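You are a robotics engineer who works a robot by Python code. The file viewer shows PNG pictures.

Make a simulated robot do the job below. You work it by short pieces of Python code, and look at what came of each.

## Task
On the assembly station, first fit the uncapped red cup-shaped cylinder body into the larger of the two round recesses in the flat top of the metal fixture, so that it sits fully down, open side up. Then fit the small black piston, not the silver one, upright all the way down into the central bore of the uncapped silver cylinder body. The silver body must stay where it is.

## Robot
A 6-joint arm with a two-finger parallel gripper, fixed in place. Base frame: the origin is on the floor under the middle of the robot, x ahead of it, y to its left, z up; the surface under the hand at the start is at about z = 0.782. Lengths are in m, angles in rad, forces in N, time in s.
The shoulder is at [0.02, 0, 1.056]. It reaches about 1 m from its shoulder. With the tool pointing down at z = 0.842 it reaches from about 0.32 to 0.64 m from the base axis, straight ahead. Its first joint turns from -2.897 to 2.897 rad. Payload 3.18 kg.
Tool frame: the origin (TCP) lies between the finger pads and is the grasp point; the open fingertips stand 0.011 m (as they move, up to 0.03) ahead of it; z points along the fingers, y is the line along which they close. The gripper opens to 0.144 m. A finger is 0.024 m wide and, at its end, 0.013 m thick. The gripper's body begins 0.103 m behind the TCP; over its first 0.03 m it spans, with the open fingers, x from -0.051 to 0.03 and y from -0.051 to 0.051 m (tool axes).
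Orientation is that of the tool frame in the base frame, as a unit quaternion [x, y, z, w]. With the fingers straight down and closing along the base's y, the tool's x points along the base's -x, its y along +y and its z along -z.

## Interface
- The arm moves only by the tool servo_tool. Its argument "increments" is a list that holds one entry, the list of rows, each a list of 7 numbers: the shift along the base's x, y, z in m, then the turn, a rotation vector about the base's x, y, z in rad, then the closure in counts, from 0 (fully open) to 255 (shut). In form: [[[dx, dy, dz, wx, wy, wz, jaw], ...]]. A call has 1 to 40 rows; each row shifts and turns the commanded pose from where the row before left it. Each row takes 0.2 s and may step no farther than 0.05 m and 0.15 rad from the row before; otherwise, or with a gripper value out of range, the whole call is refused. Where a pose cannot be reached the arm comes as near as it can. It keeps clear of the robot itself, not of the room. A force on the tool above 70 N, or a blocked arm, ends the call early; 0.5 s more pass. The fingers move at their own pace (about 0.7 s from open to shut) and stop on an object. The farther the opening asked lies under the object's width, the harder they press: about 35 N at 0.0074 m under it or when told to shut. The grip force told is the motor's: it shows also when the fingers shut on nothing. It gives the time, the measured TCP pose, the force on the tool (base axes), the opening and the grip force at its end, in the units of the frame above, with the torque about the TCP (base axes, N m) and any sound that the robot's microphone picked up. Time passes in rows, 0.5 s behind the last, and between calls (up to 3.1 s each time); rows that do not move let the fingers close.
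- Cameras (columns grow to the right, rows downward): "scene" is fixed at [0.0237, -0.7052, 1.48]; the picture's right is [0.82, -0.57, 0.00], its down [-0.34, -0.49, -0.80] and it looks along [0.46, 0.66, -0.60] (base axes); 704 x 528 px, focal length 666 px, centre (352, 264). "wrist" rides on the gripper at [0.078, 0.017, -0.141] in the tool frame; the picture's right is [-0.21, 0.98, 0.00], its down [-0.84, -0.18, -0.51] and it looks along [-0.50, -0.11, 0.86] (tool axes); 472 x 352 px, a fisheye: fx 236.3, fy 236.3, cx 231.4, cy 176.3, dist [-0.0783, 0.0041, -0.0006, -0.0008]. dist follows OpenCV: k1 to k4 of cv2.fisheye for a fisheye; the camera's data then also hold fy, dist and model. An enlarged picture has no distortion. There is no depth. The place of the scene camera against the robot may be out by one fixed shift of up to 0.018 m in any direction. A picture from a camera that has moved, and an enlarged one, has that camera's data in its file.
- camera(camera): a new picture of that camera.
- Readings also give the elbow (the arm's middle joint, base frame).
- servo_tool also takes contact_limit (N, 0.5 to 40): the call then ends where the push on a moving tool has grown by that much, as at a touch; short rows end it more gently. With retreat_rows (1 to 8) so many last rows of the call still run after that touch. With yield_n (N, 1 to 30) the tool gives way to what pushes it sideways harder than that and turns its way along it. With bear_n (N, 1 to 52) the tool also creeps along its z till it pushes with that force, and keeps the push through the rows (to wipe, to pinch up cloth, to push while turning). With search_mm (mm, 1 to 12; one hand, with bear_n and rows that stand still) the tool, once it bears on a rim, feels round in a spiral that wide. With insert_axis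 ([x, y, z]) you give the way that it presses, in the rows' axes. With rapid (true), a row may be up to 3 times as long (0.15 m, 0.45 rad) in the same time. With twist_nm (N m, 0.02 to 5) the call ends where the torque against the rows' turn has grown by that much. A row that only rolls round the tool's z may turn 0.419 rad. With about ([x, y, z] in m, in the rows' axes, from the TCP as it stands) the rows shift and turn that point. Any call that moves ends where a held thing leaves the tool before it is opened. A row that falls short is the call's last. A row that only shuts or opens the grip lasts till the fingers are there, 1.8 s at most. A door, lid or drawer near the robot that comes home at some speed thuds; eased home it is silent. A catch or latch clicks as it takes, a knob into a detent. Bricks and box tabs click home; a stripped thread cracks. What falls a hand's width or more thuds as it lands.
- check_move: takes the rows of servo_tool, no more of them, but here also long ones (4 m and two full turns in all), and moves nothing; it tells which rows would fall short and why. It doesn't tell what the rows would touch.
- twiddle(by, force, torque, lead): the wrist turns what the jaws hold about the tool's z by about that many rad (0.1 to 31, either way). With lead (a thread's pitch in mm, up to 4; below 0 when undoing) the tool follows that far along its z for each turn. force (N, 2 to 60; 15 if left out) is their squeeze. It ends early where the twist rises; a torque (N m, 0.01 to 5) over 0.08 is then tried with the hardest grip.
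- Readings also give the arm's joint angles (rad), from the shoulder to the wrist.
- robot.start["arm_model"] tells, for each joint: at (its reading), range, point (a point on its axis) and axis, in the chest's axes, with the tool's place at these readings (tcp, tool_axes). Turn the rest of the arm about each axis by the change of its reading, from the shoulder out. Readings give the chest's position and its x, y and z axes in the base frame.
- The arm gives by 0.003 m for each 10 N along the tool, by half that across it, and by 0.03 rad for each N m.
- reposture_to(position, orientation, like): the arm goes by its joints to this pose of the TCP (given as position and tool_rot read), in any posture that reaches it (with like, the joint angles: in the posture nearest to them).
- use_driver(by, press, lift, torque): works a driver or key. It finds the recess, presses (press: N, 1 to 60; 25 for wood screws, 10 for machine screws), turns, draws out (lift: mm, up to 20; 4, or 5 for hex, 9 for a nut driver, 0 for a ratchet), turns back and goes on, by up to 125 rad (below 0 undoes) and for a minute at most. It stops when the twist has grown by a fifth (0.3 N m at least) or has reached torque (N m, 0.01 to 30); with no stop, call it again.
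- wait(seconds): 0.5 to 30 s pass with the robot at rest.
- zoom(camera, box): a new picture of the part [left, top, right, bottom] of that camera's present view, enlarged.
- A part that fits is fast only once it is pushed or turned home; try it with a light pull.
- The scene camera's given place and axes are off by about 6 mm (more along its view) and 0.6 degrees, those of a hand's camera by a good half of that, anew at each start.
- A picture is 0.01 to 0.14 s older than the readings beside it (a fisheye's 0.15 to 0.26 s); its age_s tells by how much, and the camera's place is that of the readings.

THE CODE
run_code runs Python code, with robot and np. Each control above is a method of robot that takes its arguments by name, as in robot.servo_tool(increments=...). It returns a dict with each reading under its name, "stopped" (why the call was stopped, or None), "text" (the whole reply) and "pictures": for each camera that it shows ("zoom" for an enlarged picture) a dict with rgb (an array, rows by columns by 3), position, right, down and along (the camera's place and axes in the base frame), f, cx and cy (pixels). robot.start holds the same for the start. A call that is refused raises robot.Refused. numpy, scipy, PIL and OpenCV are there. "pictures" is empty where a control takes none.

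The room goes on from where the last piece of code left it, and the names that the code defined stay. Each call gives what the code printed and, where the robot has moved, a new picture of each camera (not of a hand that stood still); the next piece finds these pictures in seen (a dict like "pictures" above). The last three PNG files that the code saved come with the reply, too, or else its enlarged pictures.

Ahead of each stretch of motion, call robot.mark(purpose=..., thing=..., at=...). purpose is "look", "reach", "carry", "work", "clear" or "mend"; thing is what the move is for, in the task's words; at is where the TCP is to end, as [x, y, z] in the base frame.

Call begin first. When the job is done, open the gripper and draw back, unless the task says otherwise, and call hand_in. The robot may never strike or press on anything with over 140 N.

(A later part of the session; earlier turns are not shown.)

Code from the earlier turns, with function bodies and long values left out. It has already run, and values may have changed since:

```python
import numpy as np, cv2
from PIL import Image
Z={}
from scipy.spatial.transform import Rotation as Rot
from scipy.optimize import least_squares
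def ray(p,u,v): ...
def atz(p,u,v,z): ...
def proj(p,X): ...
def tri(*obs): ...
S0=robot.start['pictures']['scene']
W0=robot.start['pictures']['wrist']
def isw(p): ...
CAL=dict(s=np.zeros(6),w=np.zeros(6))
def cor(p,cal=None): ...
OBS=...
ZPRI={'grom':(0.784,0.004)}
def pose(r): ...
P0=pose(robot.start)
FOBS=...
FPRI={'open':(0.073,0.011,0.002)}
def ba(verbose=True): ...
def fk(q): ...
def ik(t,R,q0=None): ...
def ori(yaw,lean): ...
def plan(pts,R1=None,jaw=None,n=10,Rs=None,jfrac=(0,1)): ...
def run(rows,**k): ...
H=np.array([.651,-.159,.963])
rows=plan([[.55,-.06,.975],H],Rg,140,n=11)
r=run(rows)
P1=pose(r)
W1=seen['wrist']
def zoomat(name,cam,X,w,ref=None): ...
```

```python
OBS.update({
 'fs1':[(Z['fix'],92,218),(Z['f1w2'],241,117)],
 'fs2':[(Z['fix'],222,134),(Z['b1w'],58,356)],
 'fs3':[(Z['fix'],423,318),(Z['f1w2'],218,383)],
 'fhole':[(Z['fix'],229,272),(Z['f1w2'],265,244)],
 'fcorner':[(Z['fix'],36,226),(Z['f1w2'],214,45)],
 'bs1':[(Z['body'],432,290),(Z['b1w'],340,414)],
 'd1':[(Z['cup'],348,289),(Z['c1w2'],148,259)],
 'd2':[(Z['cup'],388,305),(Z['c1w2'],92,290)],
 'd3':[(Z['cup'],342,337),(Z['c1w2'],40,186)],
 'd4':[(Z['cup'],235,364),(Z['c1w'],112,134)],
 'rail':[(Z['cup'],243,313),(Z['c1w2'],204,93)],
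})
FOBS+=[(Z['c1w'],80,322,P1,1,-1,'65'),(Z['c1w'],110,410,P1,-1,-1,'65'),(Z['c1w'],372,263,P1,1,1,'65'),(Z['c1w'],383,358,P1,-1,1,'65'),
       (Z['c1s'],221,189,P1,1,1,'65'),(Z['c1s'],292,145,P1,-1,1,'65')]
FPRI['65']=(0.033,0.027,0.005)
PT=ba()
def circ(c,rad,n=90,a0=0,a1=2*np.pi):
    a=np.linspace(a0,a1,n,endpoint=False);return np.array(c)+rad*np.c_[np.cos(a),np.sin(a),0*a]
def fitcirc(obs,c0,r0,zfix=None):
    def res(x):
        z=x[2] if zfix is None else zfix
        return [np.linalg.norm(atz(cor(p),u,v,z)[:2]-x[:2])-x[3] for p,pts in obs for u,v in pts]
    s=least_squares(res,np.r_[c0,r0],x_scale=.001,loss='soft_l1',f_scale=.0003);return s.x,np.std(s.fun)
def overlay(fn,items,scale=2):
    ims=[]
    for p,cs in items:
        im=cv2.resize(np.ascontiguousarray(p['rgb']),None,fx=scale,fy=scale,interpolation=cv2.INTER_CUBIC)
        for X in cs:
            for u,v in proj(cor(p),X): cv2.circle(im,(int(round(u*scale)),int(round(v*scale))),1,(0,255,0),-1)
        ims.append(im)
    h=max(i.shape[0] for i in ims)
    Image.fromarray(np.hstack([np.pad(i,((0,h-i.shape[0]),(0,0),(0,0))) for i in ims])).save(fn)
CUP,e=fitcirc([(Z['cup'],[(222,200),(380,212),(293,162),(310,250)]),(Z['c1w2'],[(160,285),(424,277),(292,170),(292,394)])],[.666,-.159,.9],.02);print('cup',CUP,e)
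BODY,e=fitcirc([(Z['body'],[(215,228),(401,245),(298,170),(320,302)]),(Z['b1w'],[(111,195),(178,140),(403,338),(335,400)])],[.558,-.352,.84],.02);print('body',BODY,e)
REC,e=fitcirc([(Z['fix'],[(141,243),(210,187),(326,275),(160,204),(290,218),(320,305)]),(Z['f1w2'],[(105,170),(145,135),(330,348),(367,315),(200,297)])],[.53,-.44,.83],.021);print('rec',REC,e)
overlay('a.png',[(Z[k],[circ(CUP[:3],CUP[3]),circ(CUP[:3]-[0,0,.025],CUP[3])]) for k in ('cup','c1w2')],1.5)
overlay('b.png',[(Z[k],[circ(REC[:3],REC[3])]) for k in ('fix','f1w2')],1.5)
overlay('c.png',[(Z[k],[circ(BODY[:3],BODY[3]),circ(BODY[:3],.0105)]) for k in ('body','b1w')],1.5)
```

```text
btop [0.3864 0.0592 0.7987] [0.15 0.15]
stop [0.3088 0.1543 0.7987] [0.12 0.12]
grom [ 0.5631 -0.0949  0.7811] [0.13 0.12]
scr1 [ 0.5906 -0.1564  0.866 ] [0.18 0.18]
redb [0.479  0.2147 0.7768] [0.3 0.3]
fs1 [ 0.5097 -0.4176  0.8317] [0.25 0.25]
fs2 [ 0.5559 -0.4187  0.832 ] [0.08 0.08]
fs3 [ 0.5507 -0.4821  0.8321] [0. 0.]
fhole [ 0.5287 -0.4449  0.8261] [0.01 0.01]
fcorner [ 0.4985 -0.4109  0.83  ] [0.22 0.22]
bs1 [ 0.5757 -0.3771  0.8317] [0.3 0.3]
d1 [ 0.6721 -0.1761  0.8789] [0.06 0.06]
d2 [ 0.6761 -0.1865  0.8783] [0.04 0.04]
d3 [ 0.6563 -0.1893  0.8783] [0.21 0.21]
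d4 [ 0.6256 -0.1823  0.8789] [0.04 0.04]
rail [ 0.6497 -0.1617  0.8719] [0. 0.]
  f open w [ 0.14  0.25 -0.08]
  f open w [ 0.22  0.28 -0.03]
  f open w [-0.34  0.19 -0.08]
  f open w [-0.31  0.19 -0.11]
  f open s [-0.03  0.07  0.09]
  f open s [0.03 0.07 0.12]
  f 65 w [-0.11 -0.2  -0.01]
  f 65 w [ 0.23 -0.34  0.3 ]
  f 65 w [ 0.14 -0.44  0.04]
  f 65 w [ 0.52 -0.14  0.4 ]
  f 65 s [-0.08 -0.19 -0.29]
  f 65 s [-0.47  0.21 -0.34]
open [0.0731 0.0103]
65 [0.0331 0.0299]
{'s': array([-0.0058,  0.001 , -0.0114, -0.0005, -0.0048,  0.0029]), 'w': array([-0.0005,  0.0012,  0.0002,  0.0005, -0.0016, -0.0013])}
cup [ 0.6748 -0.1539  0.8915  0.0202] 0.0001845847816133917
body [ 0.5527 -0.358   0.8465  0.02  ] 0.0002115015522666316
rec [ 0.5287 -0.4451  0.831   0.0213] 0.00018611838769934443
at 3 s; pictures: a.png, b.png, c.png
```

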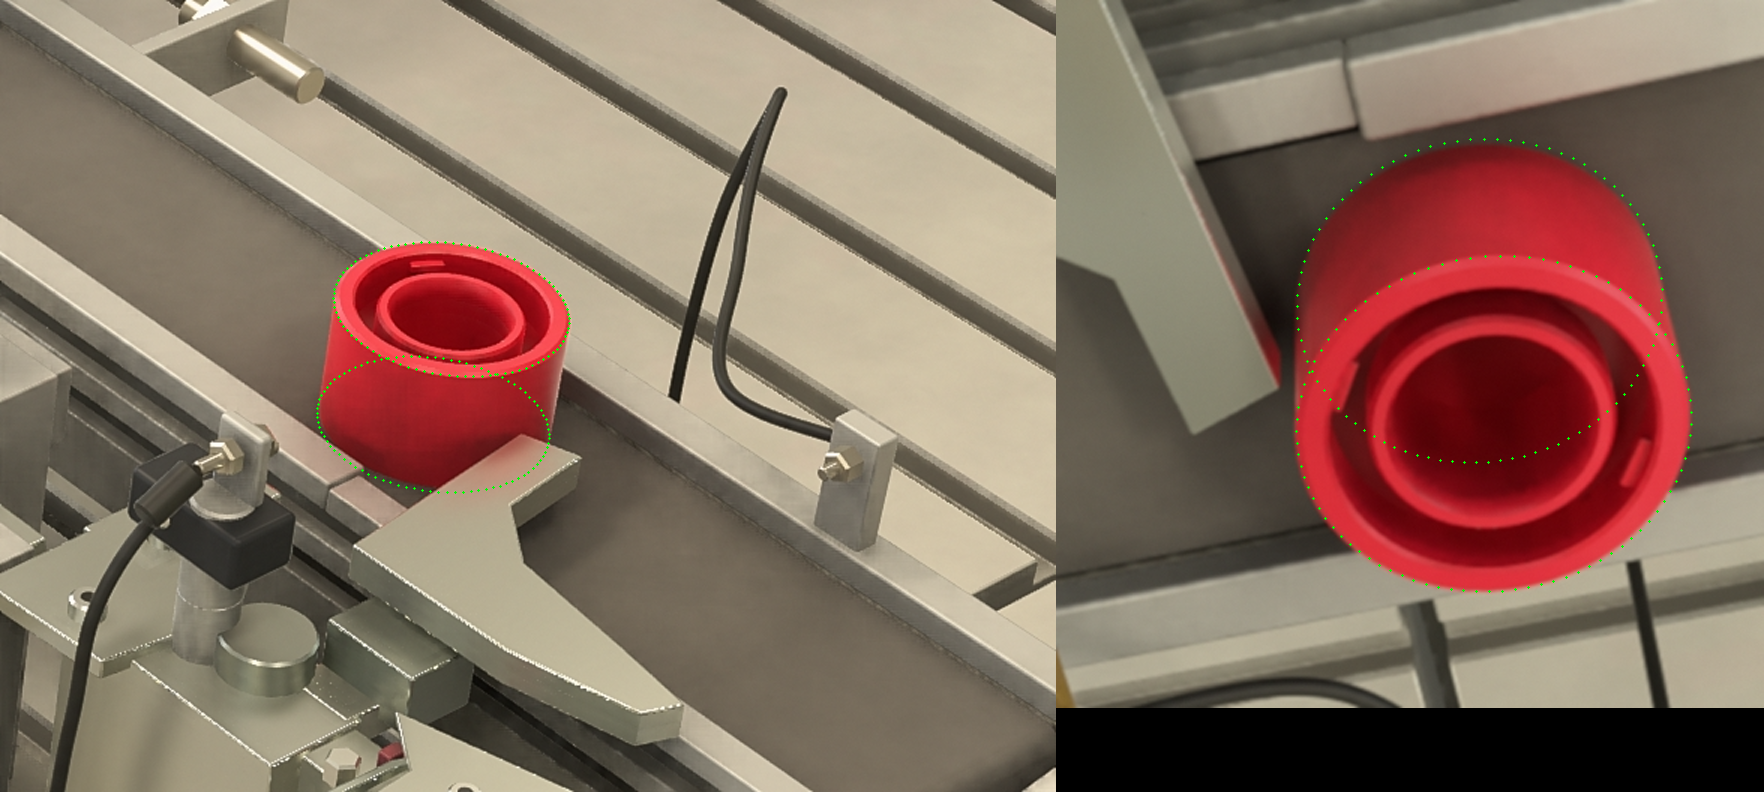

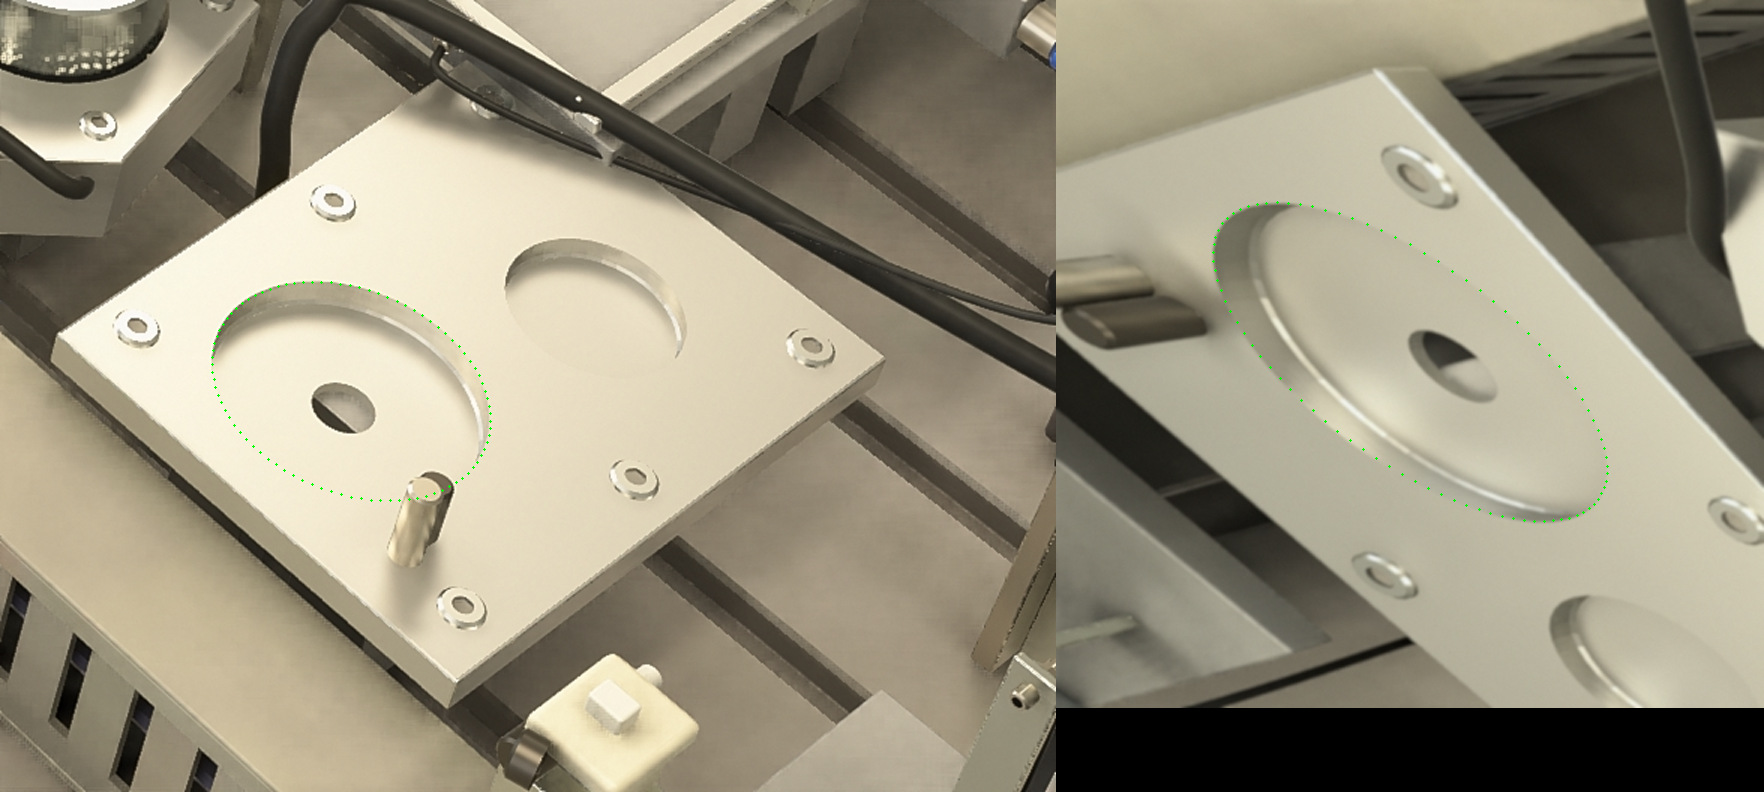

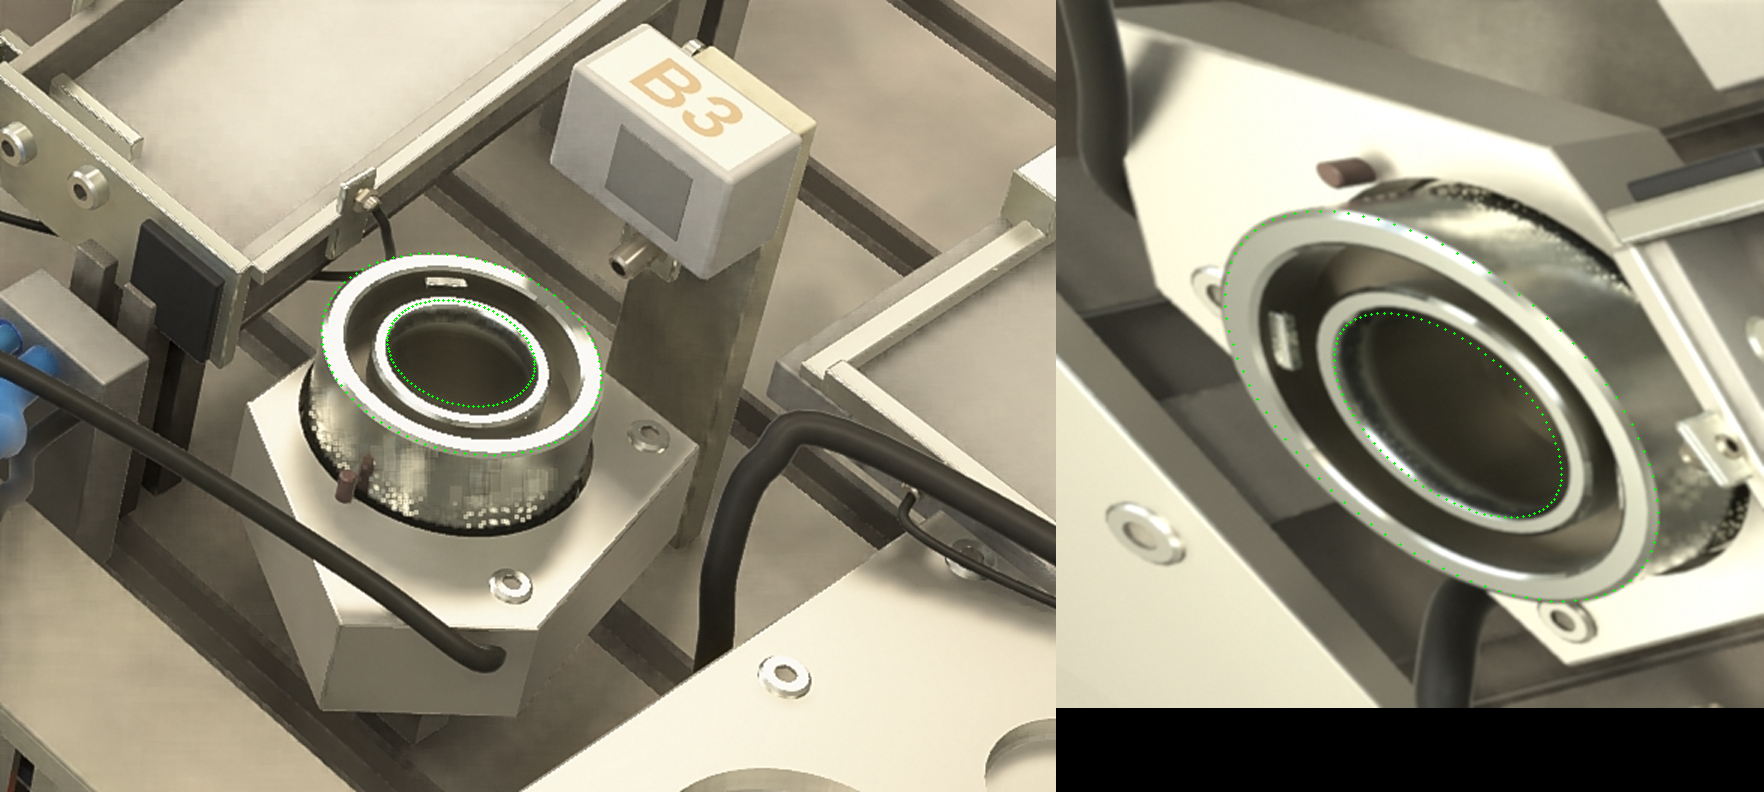

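```python
C=lambda k:cor(Z[k])
dk=tri((C('fix'),292,323),(C('f1w2'),22,218));print('dark top',dk,dk[0]-REC[:3])
print('dark base',atz(C('f1w2'),86,211,.831)-REC[:3])
sb=tri((C('fix'),270,368),(C('f1w2'),50,184));print('silver base',sb,sb[0]-REC[:3])
print([ (z,atz(C('fix'),283,327,z)-REC[:3]) for z in (.844,.846,.848)])
print('cable apex',[atz(C('cup'),520,60,z) for z in (.89,.91,.93)])
for y,l in [(0,.2),(.1,.22),(.15,.22),(.15,.25),(.2,.25)]:
    R=ori(y,l)
    print(y,l,[round(ik(np.array(t)-.031*R[:,2],R)[0][5],3) for t in ([.675,-.154,.883],[.67,-.154,.92],[.529,-.445,.842],[.529,-.445,.865],[.529,-.445,.90])])
Z['area']=robot.zoom(camera='scene',box=[440,320,704,518])['pictures']['zoom']
Z['aw']=robot.zoom(camera='wrist',box=[25,55,115,145])['pictures']['zoom']
Z['aw2']=robot.zoom(camera='wrist',box=[30,75,85,130])['pictures']['zoom']
```

```text
dark top (array([ 0.5158, -0.4694,  0.8428]), [0.00025714348289472734, 0.0002571434828948692]) [-0.0129 -0.0244  0.0118]
dark base [-0.0128 -0.0248 -0.    ]
silver base (array([ 0.5106, -0.4705,  0.8315]), [6.955351430579148e-05, 6.955351430579605e-05]) [-0.0181 -0.0255  0.0005]
[(0.844, array([-0.0161, -0.0244,  0.013 ])), (0.846, array([-0.0177, -0.0251,  0.015 ])), (0.848, array([-0.0192, -0.0259,  0.017 ]))]
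cable apex [array([ 0.7756, -0.1377,  0.89  ]), array([ 0.75  , -0.1569,  0.91  ]), array([ 0.7245, -0.1761,  0.93  ])]
0 0.2 [np.float64(0.858), np.float64(0.927), np.float64(0.879), np.float64(0.924), np.float64(0.996)]
0.1 0.22 [np.float64(0.836), np.float64(0.905), np.float64(0.887), np.float64(0.931), np.float64(1.003)]
0.15 0.22 [np.float64(0.844), np.float64(0.913), np.float64(0.904), np.float64(0.948), np.float64(1.02)]
0.15 0.25 [np.float64(0.795), np.float64(0.864), np.float64(0.875), np.float64(0.918), np.float64(0.989)]
0.2 0.25 [np.float64(0.806), np.float64(0.875), np.float64(0.895), np.float64(0.939), np.float64(1.009)]
at 3 s; pictures: 027_zoom.png, 028_zoom.png, 029_zoom.png
```

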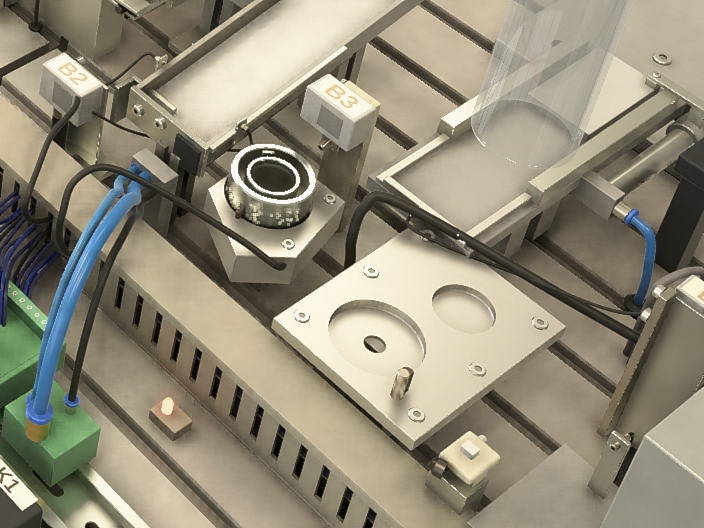

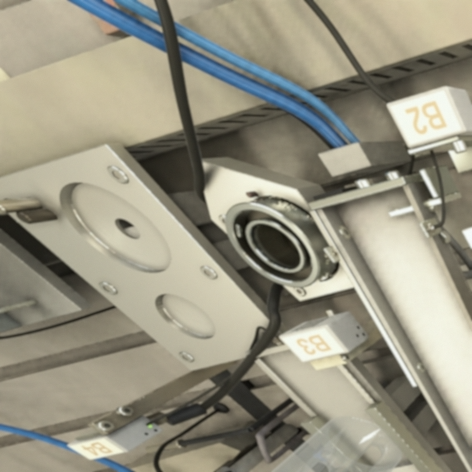

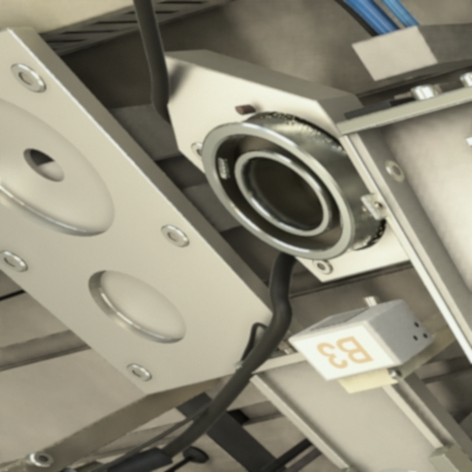

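```python
print('cable',tri((C('area'),378,197),(C('aw2'),281,305)))
LEAN=.18;Rg=ori(0,LEAN)
G=np.array([.6752,-.154,.8835])-.030*Rg[:,2]
print(G,ik(G,Rg)[0])
robot.mark(purpose='reach',thing='red cup-shaped cylinder body',at=G.tolist())
r=run(plan([G+[-.004,0,.02],G],Rg,160,n=7));P2=pose(r)
Z['c2w']=robot.zoom(camera='wrist',box=[180,95,290,205])['pictures']['zoom']
zoomat('c2s','scene',[.674,-.154,.892],110)
```

```text
cable (array([ 0.5843, -0.3948,  0.8421]), [0.0014316620916098282, 0.0014316620916100678])
[ 0.6698 -0.154   0.913 ] [ 0.2504  0.7974  0.      1.2764  0.057   0.894  -0.2822]
clock: 4.5
position: [0.6693, -0.1544, 0.9151]
tool_rot: [0.0, 0.996, 0.003, 0.092]
ft_force: [0.2, 0.2, -1.0]
moment: [-0.01, 0.05, -0.03]
grip_width: 0.0534
grip_force: 0.0
joint angles: [0.253, 0.792, 0.0, 1.285, 0.068, 0.887, -0.291]
elbow: [0.3141, -0.0787, 1.3048]
joints allow a turn about the tool's z of: [3.316, -2.618]
chest position: [-0.0013, -0.0012, 1.0557]
chest axes: [[1.0, 0.0, 0.0], [0.0, 1.0, 0.0], [0.0, 0.0, 1.0]]
at 4 s; pictures: scene, wrist, 031_zoom.png, 032_zoom.png
```

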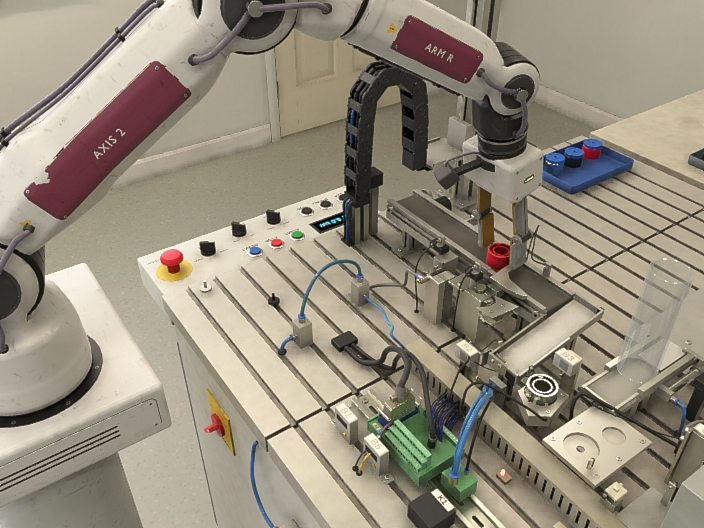

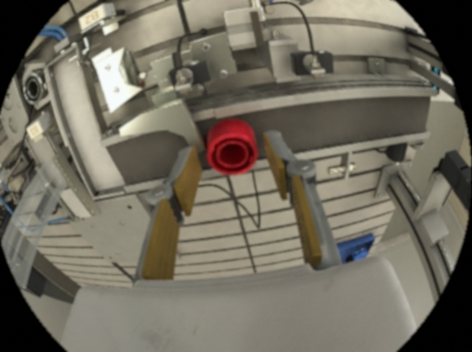

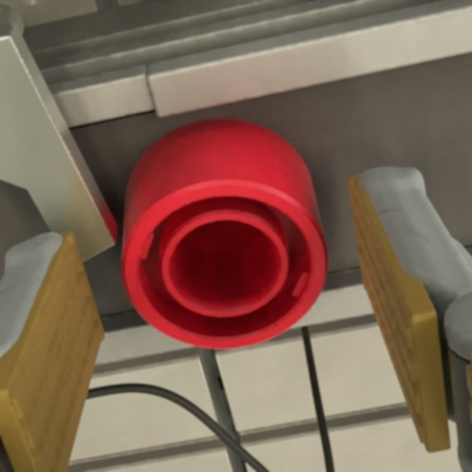

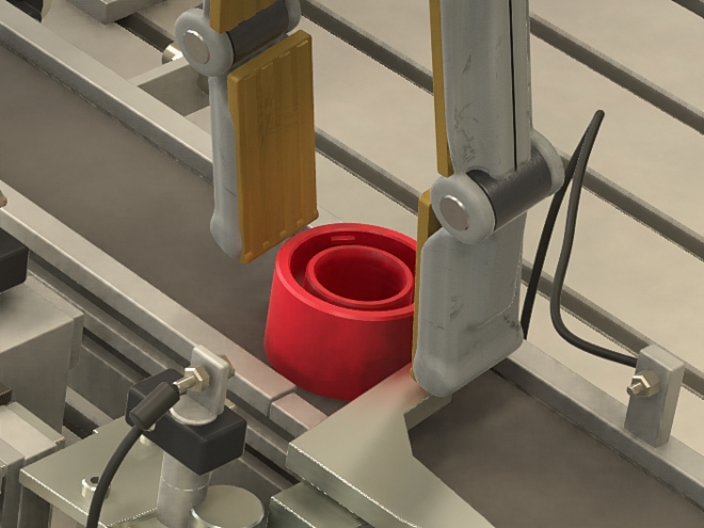

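```python
OBS['d1'].append((Z['c2w'],114,246));OBS['d3'].append((Z['c2w'],26,190));OBS['rail'].append((Z['c2w'],158,117))
FOBS+=[(Z['c2w'],74,233,P2,1,-1,'53'),(Z['c2w'],105,335,P2,-1,-1,'53'),(Z['c2w'],348,178,P2,1,1,'53'),(Z['c2w'],362,282,P2,-1,1,'53'),
       (Z['c2s'],246,264,P2,1,1,'53'),(Z['c2s'],319,218,P2,-1,1,'53')]
FPRI['53']=(0.0275,0.03,0.003)
PT=ba()
CUP,e=fitcirc([(Z['cup'],[(222,200),(380,212),(293,162),(310,250)]),(Z['c2w'],[(121,268),(328,262),(226,180),(224,349)])],[.666,-.159,.9],.02);print('cup',CUP,e)
a=tri((C('c2w'),348,178),(C('c2s'),246,264));b=tri((C('c2w'),362,282),(C('c2s'),319,218));print(a,b)
print(atz(C('c2w'),74,233,a[0][2]),atz(C('c2w'),105,335,b[0][2]))
print(P2[1].T@(Z['c2w']['position']-P2[0]))
for rr in (robot.start,r): print(fk(rr['joint angles'])[0],rr['position'])
```

```text
btop [0.3857 0.0596 0.7994] [0.21 0.21]
stop [0.3079 0.1547 0.7998] [0.3 0.3]
grom [ 0.5629 -0.0939  0.7812] [0.16 0.15]
scr1 [ 0.5904 -0.1557  0.866 ] [0.24 0.24]
redb [0.4786 0.2166 0.777 ] [0.37 0.37]
fs1 [ 0.5099 -0.4172  0.8316] [0.24 0.24]
fs2 [ 0.5561 -0.4181  0.8319] [0.09 0.09]
fs3 [ 0.5511 -0.4814  0.8317] [0.03 0.03]
fhole [ 0.529  -0.4444  0.8259] [0.01 0.01]
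fcorner [ 0.4987 -0.4105  0.83  ] [0.24 0.24]
bs1 [ 0.5756 -0.3766  0.8318] [0.32 0.32]
d1 [ 0.6716 -0.1756  0.8791] [0.11 0.49 0.4 ]
d2 [ 0.6752 -0.1863  0.879 ] [0.15 0.15]
d3 [ 0.6555 -0.1889  0.8786] [0.33 0.27 0.49]
d4 [ 0.6247 -0.1823  0.8797] [0.01 0.01]
rail [ 0.6492 -0.161   0.8719] [0.17 0.68 0.81]
  f open w [ 0.43  0.37 -0.03]
  f open w [0.41 0.36 0.03]
  f open w [-0.15  0.55  0.14]
  f open w [-0.33  0.52  0.  ]
  f open s [ 0.15 -0.16 -0.13]
  f open s [ 0.22 -0.18 -0.1 ]
  f 65 w [0.13 0.   0.08]
  f 65 w [ 0.34 -0.21  0.34]
  f 65 w [0.34 0.04 0.22]
  f 65 w [0.55 0.28 0.48]
  f 65 s [ 0.09 -0.46 -0.39]
  f 65 s [-0.27 -0.1  -0.43]
  f 53 w [-0.85 -0.35 -0.43]
  f 53 w [-0.6  -0.22 -0.42]
  f 53 w [-0.69 -0.95 -0.51]
  f 53 w [ 0.23 -0.75  0.12]
  f 53 s [-0.05  0.41  0.34]
  f 53 s [-0.09  0.56  0.45]
open [0.0738 0.0102]
65 [0.0334 0.03  ]
53 [0.0271 0.03  ]
{'s': array([-0.0022,  0.0024, -0.011 ,  0.0013, -0.0088,  0.0033]), 'w': array([-0.0022,  0.0013, -0.0011,  0.0013,  0.0054, -0.0003])}
cup [ 0.6746 -0.153   0.8913  0.0203] 0.0002325605807812292
(array([ 0.665 , -0.1259,  0.8816]), [0.00016993316869613623, 0.00016993316869623606]) (array([ 0.688 , -0.1262,  0.886 ]), [0.00022228659186923744, 0.00022228659186921673])
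[ 0.6652 -0.1816  0.8816] [ 0.6888 -0.1817  0.886 ]
[ 0.0784  0.0179 -0.1417]
[0.4359 0.0443 0.9562] [0.4368, 0.0447, 0.9565]
[ 0.6693 -0.1534  0.914 ] [0.6693, -0.1544, 0.9151]
at 4 s; pictures: none, as the robot has not moved
```

```python
robot.mark(purpose='reach',thing='red cup-shaped cylinder body',at=[.6683,-.1538,.9144])
r=run([[-.001,.0006,-.0006,0,0,0,172],[0,0,0,0,0,0,186],[0,0,0,0,0,0,205]]);P3=pose(r)
Z['c3w']=robot.zoom(camera='wrist',box=[180,95,290,205])['pictures']['zoom']
zoomat('c3s','scene',[.674,-.154,.892],110)
```

```text
clock: 5.5
position: [0.6684, -0.1521, 0.9141]
tool_rot: [-0.002, 0.996, -0.001, 0.091]
ft_force: [0.4, 0.5, -0.9]
mean force: [0.22, -0.39, -0.13]
moment: [-0.01, 0.01, 0.04]
grip_width: 0.0401
grip_force: 32.6
joint angles: [0.248, 0.792, 0.0, 1.286, 0.056, 0.888, -0.281]
elbow: [0.317, -0.0759, 1.3038]
joints allow a turn about the tool's z of: [3.142, -2.618]
chest position: [-0.0013, -0.0012, 1.0557]
chest axes: [[1.0, 0.0, 0.0], [0.0, 1.0, 0.0], [0.0, 0.0, 1.0]]
at 6 s; pictures: scene, wrist, 035_zoom.png, 036_zoom.png
```

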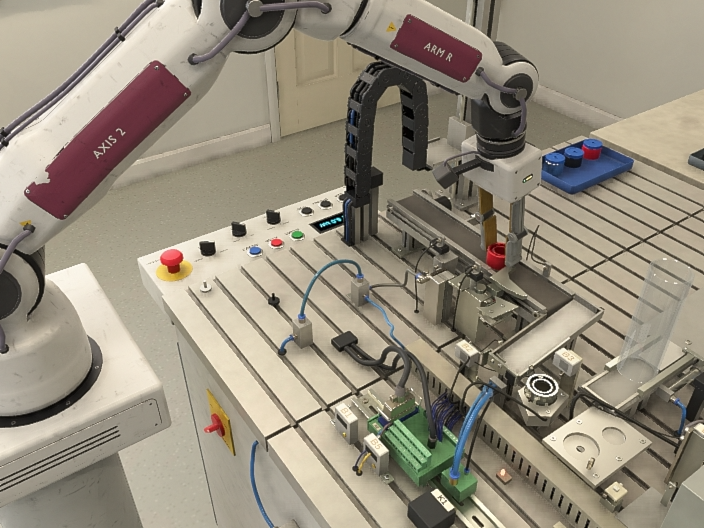

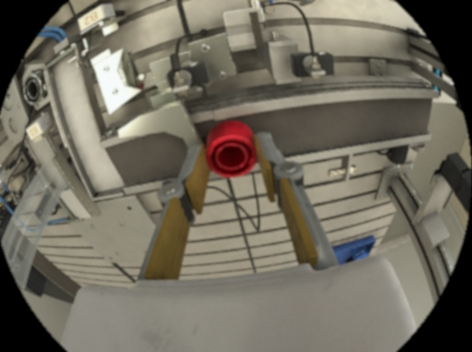

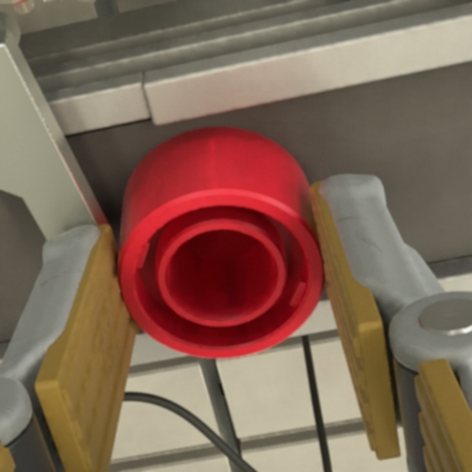

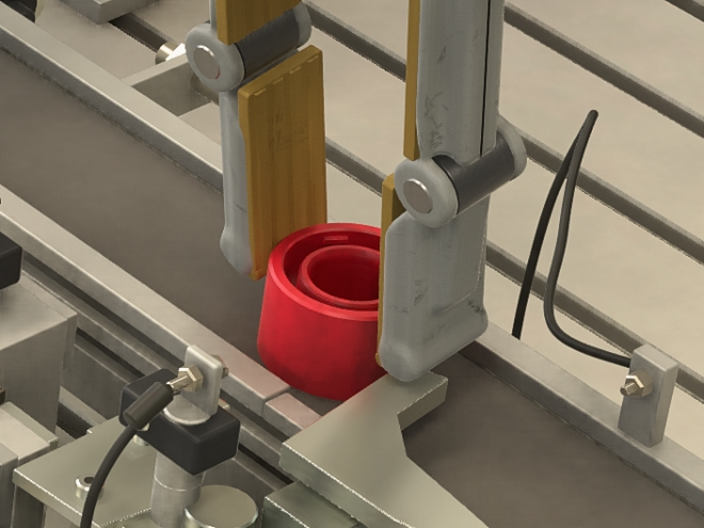

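```python
REC,e=fitcirc([(Z['fix'],[(141,243),(210,187),(326,275),(160,204),(290,218),(320,305)]),(Z['f1w2'],[(105,170),(145,135),(330,348),(367,315),(200,297)])],[.53,-.44,.83],.021);print('rec',REC,e)
cb=P3[1].T@(np.array([.6746,-.1528,.867])-P3[0]);print('cup bottom in tool',cb)
YAW=-1.3;Rf=ori(YAW,.182)
Hf=np.array([REC[0],REC[1],.841])-Rf@cb;print(Hf)
pts=[[.665,-.152,.945],[.635,-.20,.965],[.56,-.36,.955],Hf+[0,.002,.03],Hf]
Rs=[ori(0,.21),ori(-.2,.22),ori(-.95,.22),ori(YAW,.2),Rf]
print([round(ik(np.array(p),R)[0][5],3) for p,R in zip(pts,Rs)])
rows=plan(pts,Rs=Rs,n=20);print(np.abs(np.array(rows)).max(0))
ck=robot.check_move(increments=[rows]);print(ck['text'])
if 'every row' in ck['text']:
    robot.mark(purpose='carry',thing='red cup-shaped cylinder body',at=Hf.tolist())
    r=run(rows);P4=pose(r)
    Z['c4w']=robot.zoom(camera='wrist',box=[170,75,300,205])['pictures']['zoom']
    Z['c4s']=robot.zoom(camera='scene',box=[535,385,675,490])['pictures']['zoom']
    zoomat('b4w','wrist',BODY[:3],80)
```

```text
rec [ 0.529  -0.4445  0.8308  0.0213] 0.0001837365744328876
cup bottom in tool [ 0.0024 -0.0006  0.0474]
[ 0.5279 -0.4384  0.8881]
[np.float64(0.899), np.float64(0.882), np.float64(0.89), np.float64(0.933), np.float64(0.9)]
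[  0.0142   0.0309   0.0104   0.0062   0.0098   0.1329 205.    ]
every row is in reach
clock: 10.0
position: [0.5274, -0.4384, 0.8872]
tool_rot: [0.605, 0.791, -0.054, 0.075]
ft_force: [-0.4, -0.8, -0.9]
moment: [-0.03, -0.01, 0.0]
grip_width: 0.0401
grip_force: 32.6
joint angles: [0.672, 0.848, 0.0, 1.255, -0.138, 0.887, 0.714]
elbow: [0.2693, -0.1984, 1.2872]
joints allow a turn about the tool's z of: [2.269, -3.665]
chest position: [-0.0013, -0.0012, 1.0557]
chest axes: [[1.0, 0.0, 0.0], [0.0, 1.0, 0.0], [0.0, 0.0, 1.0]]
at 10 s; pictures: scene, wrist, 040_zoom.png, 041_zoom.png, 043_zoom.png
```

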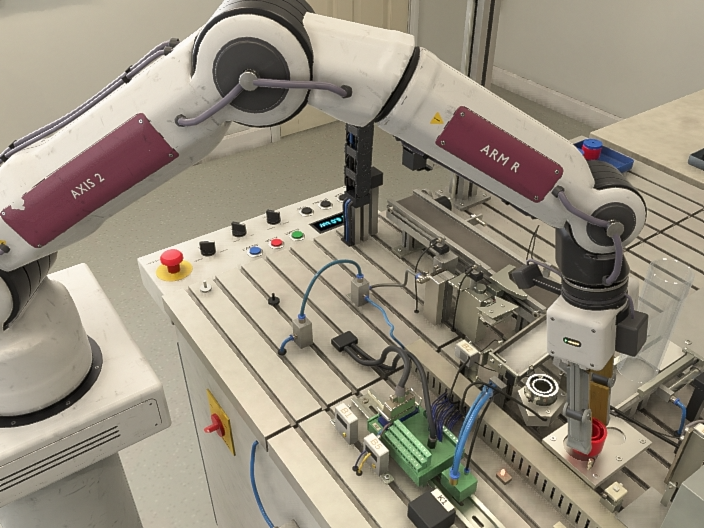

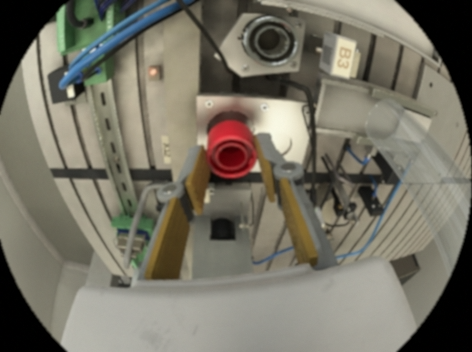

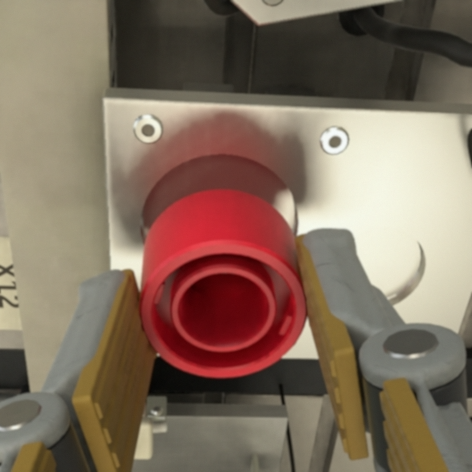

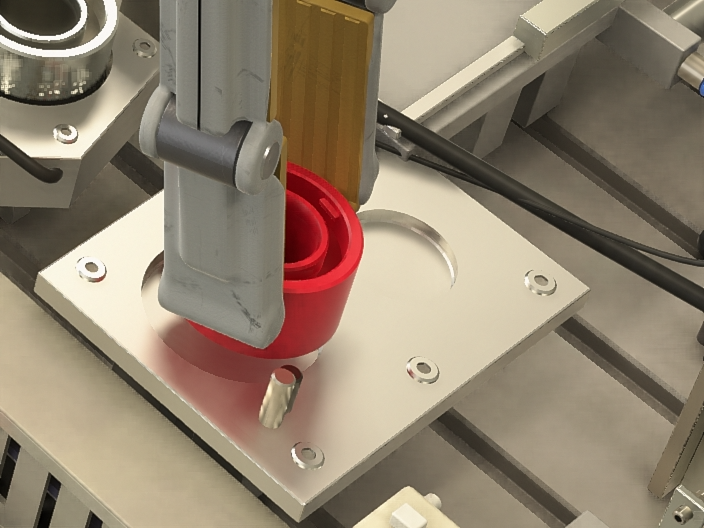

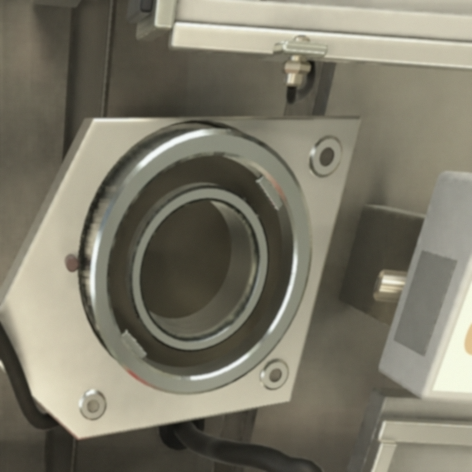

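```python
OBS['fs1'].append((Z['c4w'],148,129));OBS['fs2'].append((Z['c4w'],334.5,140.5));OBS['fcorner'].append((Z['c4w'],104,98))
OBS['bs1'].append((Z['b4w'],275,375));OBS['bs2']=[(Z['body'],341,390),(Z['b4w'],93,404)]
FOBS+=[(Z['c4w'],132,270,P4,1,-1,'40'),(Z['c4w'],296,237,P4,1,1,'40'),(Z['c4s'],358,212,P4,-1,1,'40'),(Z['c3s'],257,280,P3,1,1,'40')]
FPRI['40']=(0.020,0.03,0.002)
DP={}
def pkey(p): return tuple(np.round(p['position'],4))
def cor(p,cal=None,dp=None):
    cal=cal or CAL; dp=DP if dp is None else dp
    c=cal['w']+dp.get(pkey(p),0) if isw(p) else cal['s']
    R=np.c_[p['right'],p['down'],p['along']]; U,_,Vt=np.linalg.svd(R); R=U@Vt
    q=dict(p); q['position']=np.array(p['position'])+R@c[:3]
    R2=R@Rot.from_rotvec(c[3:]).as_matrix(); q['right'],q['down'],q['along']=R2.T
    return q
def ba(verbose=True):
    names=list(OBS); fks=list(FPRI); pk=sorted({pkey(p) for n in names for p,_,_ in OBS[n] if isw(p)})
    x0=np.r_[CAL['s'],CAL['w'],np.ravel([tri(*[(cor(p),u,v) for p,u,v in OBS[n]])[0] for n in names]),np.ravel([FPRI[k][:2] for k in fks]),np.zeros(6*len(pk))]
    a=12+3*len(names);b=a+2*len(fks)
    def res(x,show=False):
        cal=dict(s=x[:6],w=x[6:12]); out=[x[:3]/np.array([.007,.007,.012]),x[3:6]/.007,x[6:9]/.002,x[9:12]/.004]
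        X=x[12:a].reshape(-1,3); F=x[a:b].reshape(-1,2); D=x[b:].reshape(-1,6); dp=dict(zip(pk,D)); cache={}
        out+=[D[:,:3].ravel()/.0005,D[:,3:].ravel()/.002]
        def err(p,u,v,Xw):
            if id(p) not in cache: cache[id(p)]=cor(p,cal,dp)
            o,d=ray(cache[id(p)],u,v); e=Xw-o; return e-d*(e@d)
        for n,Xn in zip(names,X):
            es=[err(p,u,v,Xn) for p,u,v in OBS[n]]; out+=[e/.00025 for e in es]
            if n in ZPRI: out.append([(Xn[2]-ZPRI[n][0])/ZPRI[n][1]])
            if show: print(n,Xn,np.round([np.linalg.norm(e)*1e3 for e in es],2))
        for p,u,v,(t,R),sx,sy,k in FOBS:
            h,tip=F[fks.index(k)]; e=err(p,u,v,t+R@[sx*.012,sy*h,tip]); out.append(e/.0007)
            if show>1: print('  f',k,'w' if isw(p) else 's',np.round(e*1e3,2))
        for k,f in zip(fks,F):
            out.append([(f[0]-FPRI[k][0])/.001,(f[1]-FPRI[k][1])/FPRI[k][2]])
            if show: print(k,f)
        return np.concatenate(out)
    s=least_squares(res,x0,x_scale=.001,loss='soft_l1',f_scale=2)
    CAL['s'],CAL['w']=s.x[:6],s.x[6:12]; DP.clear(); DP.update(zip(pk,s.x[b:].reshape(-1,6)))
    if verbose: res(s.x,verbose); print(CAL); print(s.x[b:].reshape(-1,6))
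    return dict(zip(names,s.x[12:a].reshape(-1,3)))
PT=ba(2)
REC,e=fitcirc([(Z['fix'],[(141,243),(210,187),(326,275),(160,204),(290,218),(320,305)]),(Z['c4s'],[(240,382),(180,359)]),(Z['f1w2'],[(105,170),(145,135),(330,348),(367,315),(200,297)]),(Z['c4w'],[(222,154),(142,218),(297,215),(165,175),(275,175)])],[.53,-.44,.83],.021);print('rec',REC,e)
CT,e=fitcirc([(Z['c4s'],[(363,240),(290,163),(335,188),(290,294),(342,279)]),(Z['c4w'],[(141,308),(307,303),(224,239),(222,378)])],[.53,-.44,.865],.02);print('cup top',CT,e)
CB,e=fitcirc([(Z['c4s'],[(278,358),(230,348),(195,324),(320,346),(336,328)]),(Z['c4w'],[(220,189),(175,202),(270,205),(152,226),(290,228)])],[.53,-.44,.84],.02);print('cup bot',CB,e)
print('pred',P4[0]+P4[1]@cb)
overlay('a.png',[(Z[k],[circ(REC[:3],REC[3]),circ(CT[:3],CT[3]),circ(CB[:3],CB[3])]) for k in ('c4s','c4w')],1.6)
```

```text
btop [0.3872 0.0594 0.8002] [0.17 0.17]
stop [0.3103 0.1536 0.8007] [0.06 0.06]
grom [ 0.5631 -0.0935  0.7822] [0.18 0.17]
scr1 [ 0.5902 -0.1549  0.8665] [0.13 0.13]
redb [0.4794 0.2138 0.779 ] [0.05 0.05]
fs1 [ 0.5096 -0.4142  0.8312] [0.28 0.17 0.11]
fs2 [ 0.5556 -0.4153  0.8315] [0.03 0.07 0.1 ]
fs3 [ 0.5504 -0.4784  0.8313] [0.13 0.13]
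fhole [ 0.5286 -0.4414  0.8255] [0.03 0.03]
fcorner [ 0.4987 -0.4076  0.8295] [0.41 0.18 0.28]
bs1 [ 0.5752 -0.3742  0.8316] [0.27 0.24 0.03]
d1 [ 0.6707 -0.1751  0.8799] [0.15 0.07 0.09]
d2 [ 0.6746 -0.1854  0.8793] [0.07 0.07]
d3 [ 0.6548 -0.1882  0.8793] [0.21 0.15 0.19]
d4 [ 0.6245 -0.1812  0.8798] [0.09 0.09]
rail [ 0.6486 -0.1606  0.8727] [0.05 0.26 0.21]
bs2 [ 0.5369 -0.3819  0.8312] [0.11 0.11]
  f open w [0.17 0.05 0.05]
  f open w [0.42 0.15 0.16]
  f open w [-0.29  0.14 -0.08]
  f open w [-0.12  0.08 -0.04]
  f open s [-0.46  0.13 -0.15]
  f open s [-0.29  0.09 -0.1 ]
  f 65 w [ 0.25 -1.05  0.49]
  f 65 w [ 0.57 -1.13  0.82]
  f 65 w [ 0.4  -0.31  0.22]
  f 65 w [0.75 0.03 0.61]
  f 65 s [ 0.4  -1.23 -0.84]
  f 65 s [ 0.05 -0.86 -0.85]
  f 53 w [-0.61 -0.32 -0.29]
  f 53 w [-0.2  -0.07 -0.14]
  f 53 w [-0.56 -0.16 -0.36]
  f 53 w [0.54 0.11 0.43]
  f 53 s [ 0.22 -0.19  0.06]
  f 53 s [ 0.2  -0.01  0.21]
  f 40 w [ 0.88  0.96 -0.68]
  f 40 w [ 0.27  0.96 -0.51]
  f 40 s [-0.34  1.88  0.47]
  f 40 s [-0.46  0.65  0.12]
open [0.0725 0.0097]
65 [0.0336 0.0306]
53 [0.0272 0.03  ]
40 [0.0195 0.0295]
{'s': array([-0.0077,  0.0026, -0.0052,  0.0021, -0.0033,  0.0039]), 'w': array([-0.001 ,  0.0003,  0.001 ,  0.    ,  0.0014,  0.0011])}
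[[ 0.0001  0.0004  0.0003 -0.0022 -0.0002 -0.0016]
 [ 0.0006 -0.0007 -0.0001  0.0017  0.0014  0.0004]
 [-0.0001  0.     -0.0002  0.0008  0.0008  0.0022]
 [-0.0007  0.0001  0.0001 -0.0004 -0.0016 -0.0005]]
rec [ 0.5285 -0.4415  0.8303  0.0211] 0.00020798118305828526
cup top [ 0.5282 -0.4444  0.8649  0.02  ] 0.00028752381042940737
cup bot [ 0.5282 -0.4443  0.8419  0.0201] 0.00027224469982130604
pred [ 0.5287 -0.4446  0.8401]
at 10 s; pictures: a.png
```

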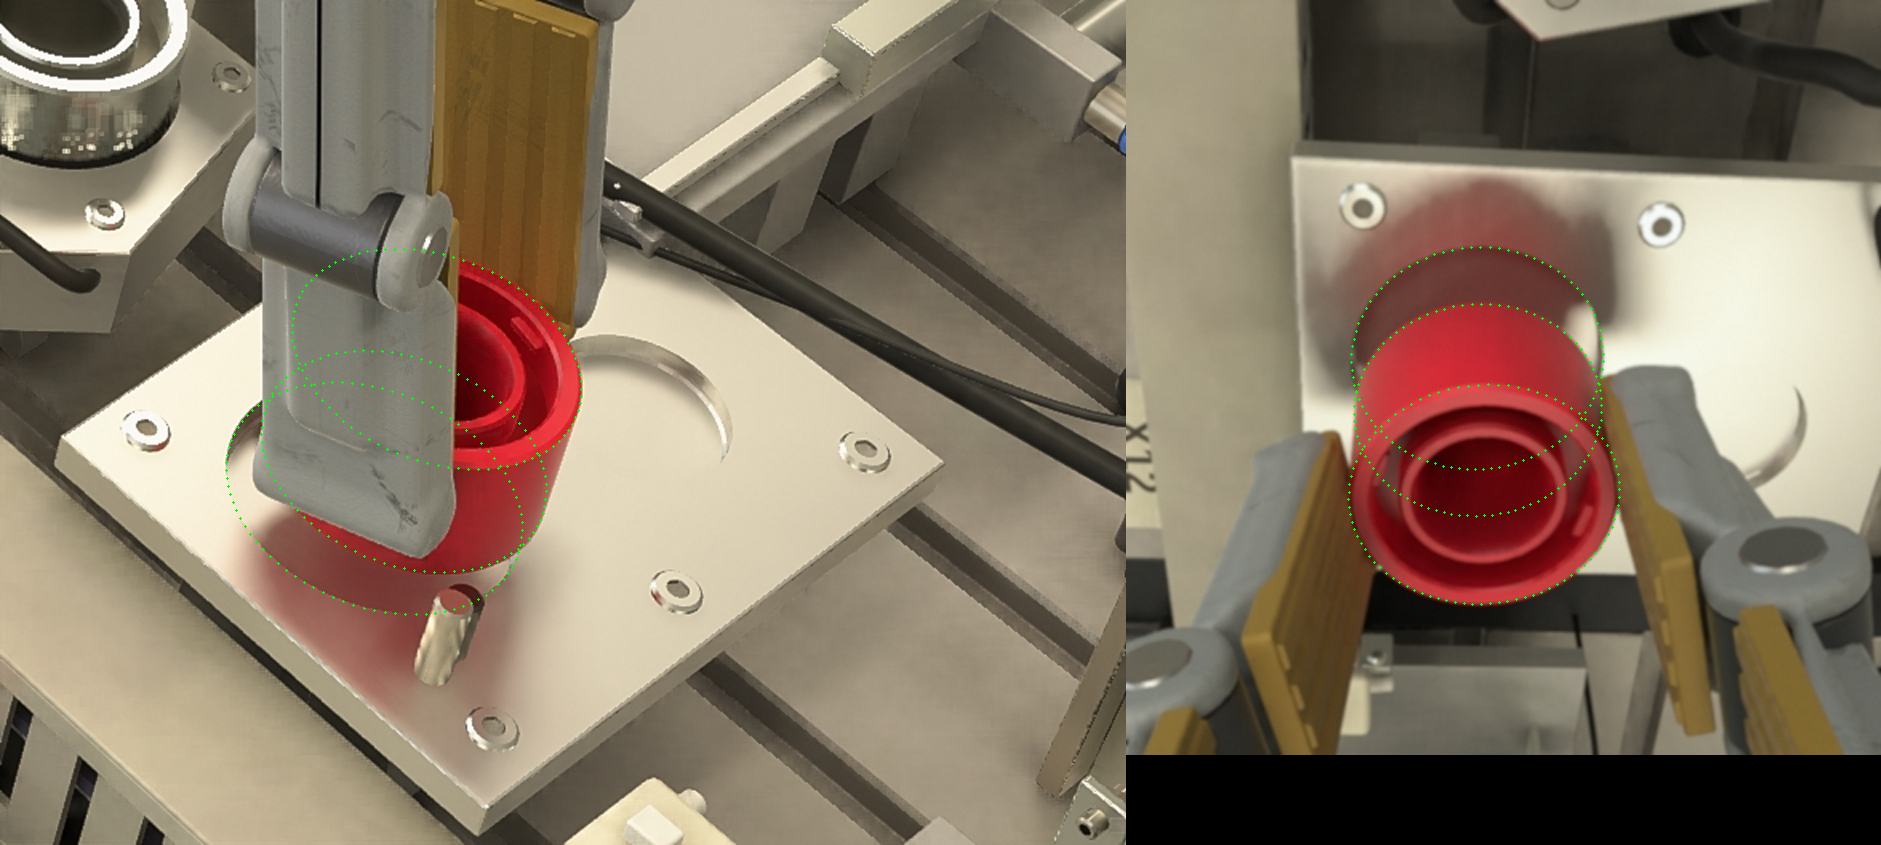

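```python
robot.mark(purpose='carry',thing='red cup-shaped cylinder body',at=(P4[0]+[.0003,.0029,-.015]).tolist())
rows=[[.0002,.0018,-.002,0,0,0,205],[.0001,.0011,-.003,0,0,0,205],[0,0,-.003,0,0,0,205],[0,0,-.0025,0,0,0,205],[0,0,-.002,0,0,0,205],[0,0,-.002,0,0,0,205]]+[[0,0,-.001,0,0,0,205]]*3
r=run(rows,contact_limit=5);P5=pose(r)
Z['c5w']=robot.zoom(camera='wrist',box=[170,75,300,205])['pictures']['zoom']
Z['c5s']=robot.zoom(camera='scene',box=[535,385,675,490])['pictures']['zoom']
```

```text
clock: 12.5
position: [0.5258, -0.4371, 0.8732]
tool_rot: [0.605, 0.791, -0.055, 0.075]
ft_force: [0.7, 0.2, 0.3]
moment: [0.05, -0.02, 0.03]
grip_width: 0.0401
grip_force: 32.7
joint angles: [0.668, 0.864, 0.0, 1.272, -0.141, 0.857, 0.723]
elbow: [0.2718, -0.2001, 1.2815]
joints allow a turn about the tool's z of: [2.269, -3.665]
chest position: [-0.0013, -0.0012, 1.0557]
chest axes: [[1.0, 0.0, 0.0], [0.0, 1.0, 0.0], [0.0, 0.0, 1.0]]
stopped in row 9: the force on the tool changed by as much as was asked; the commanded pose now lies on the row's line, as far along as the tool got
at 12 s; pictures: scene, wrist, 046_zoom.png, 047_zoom.png
```

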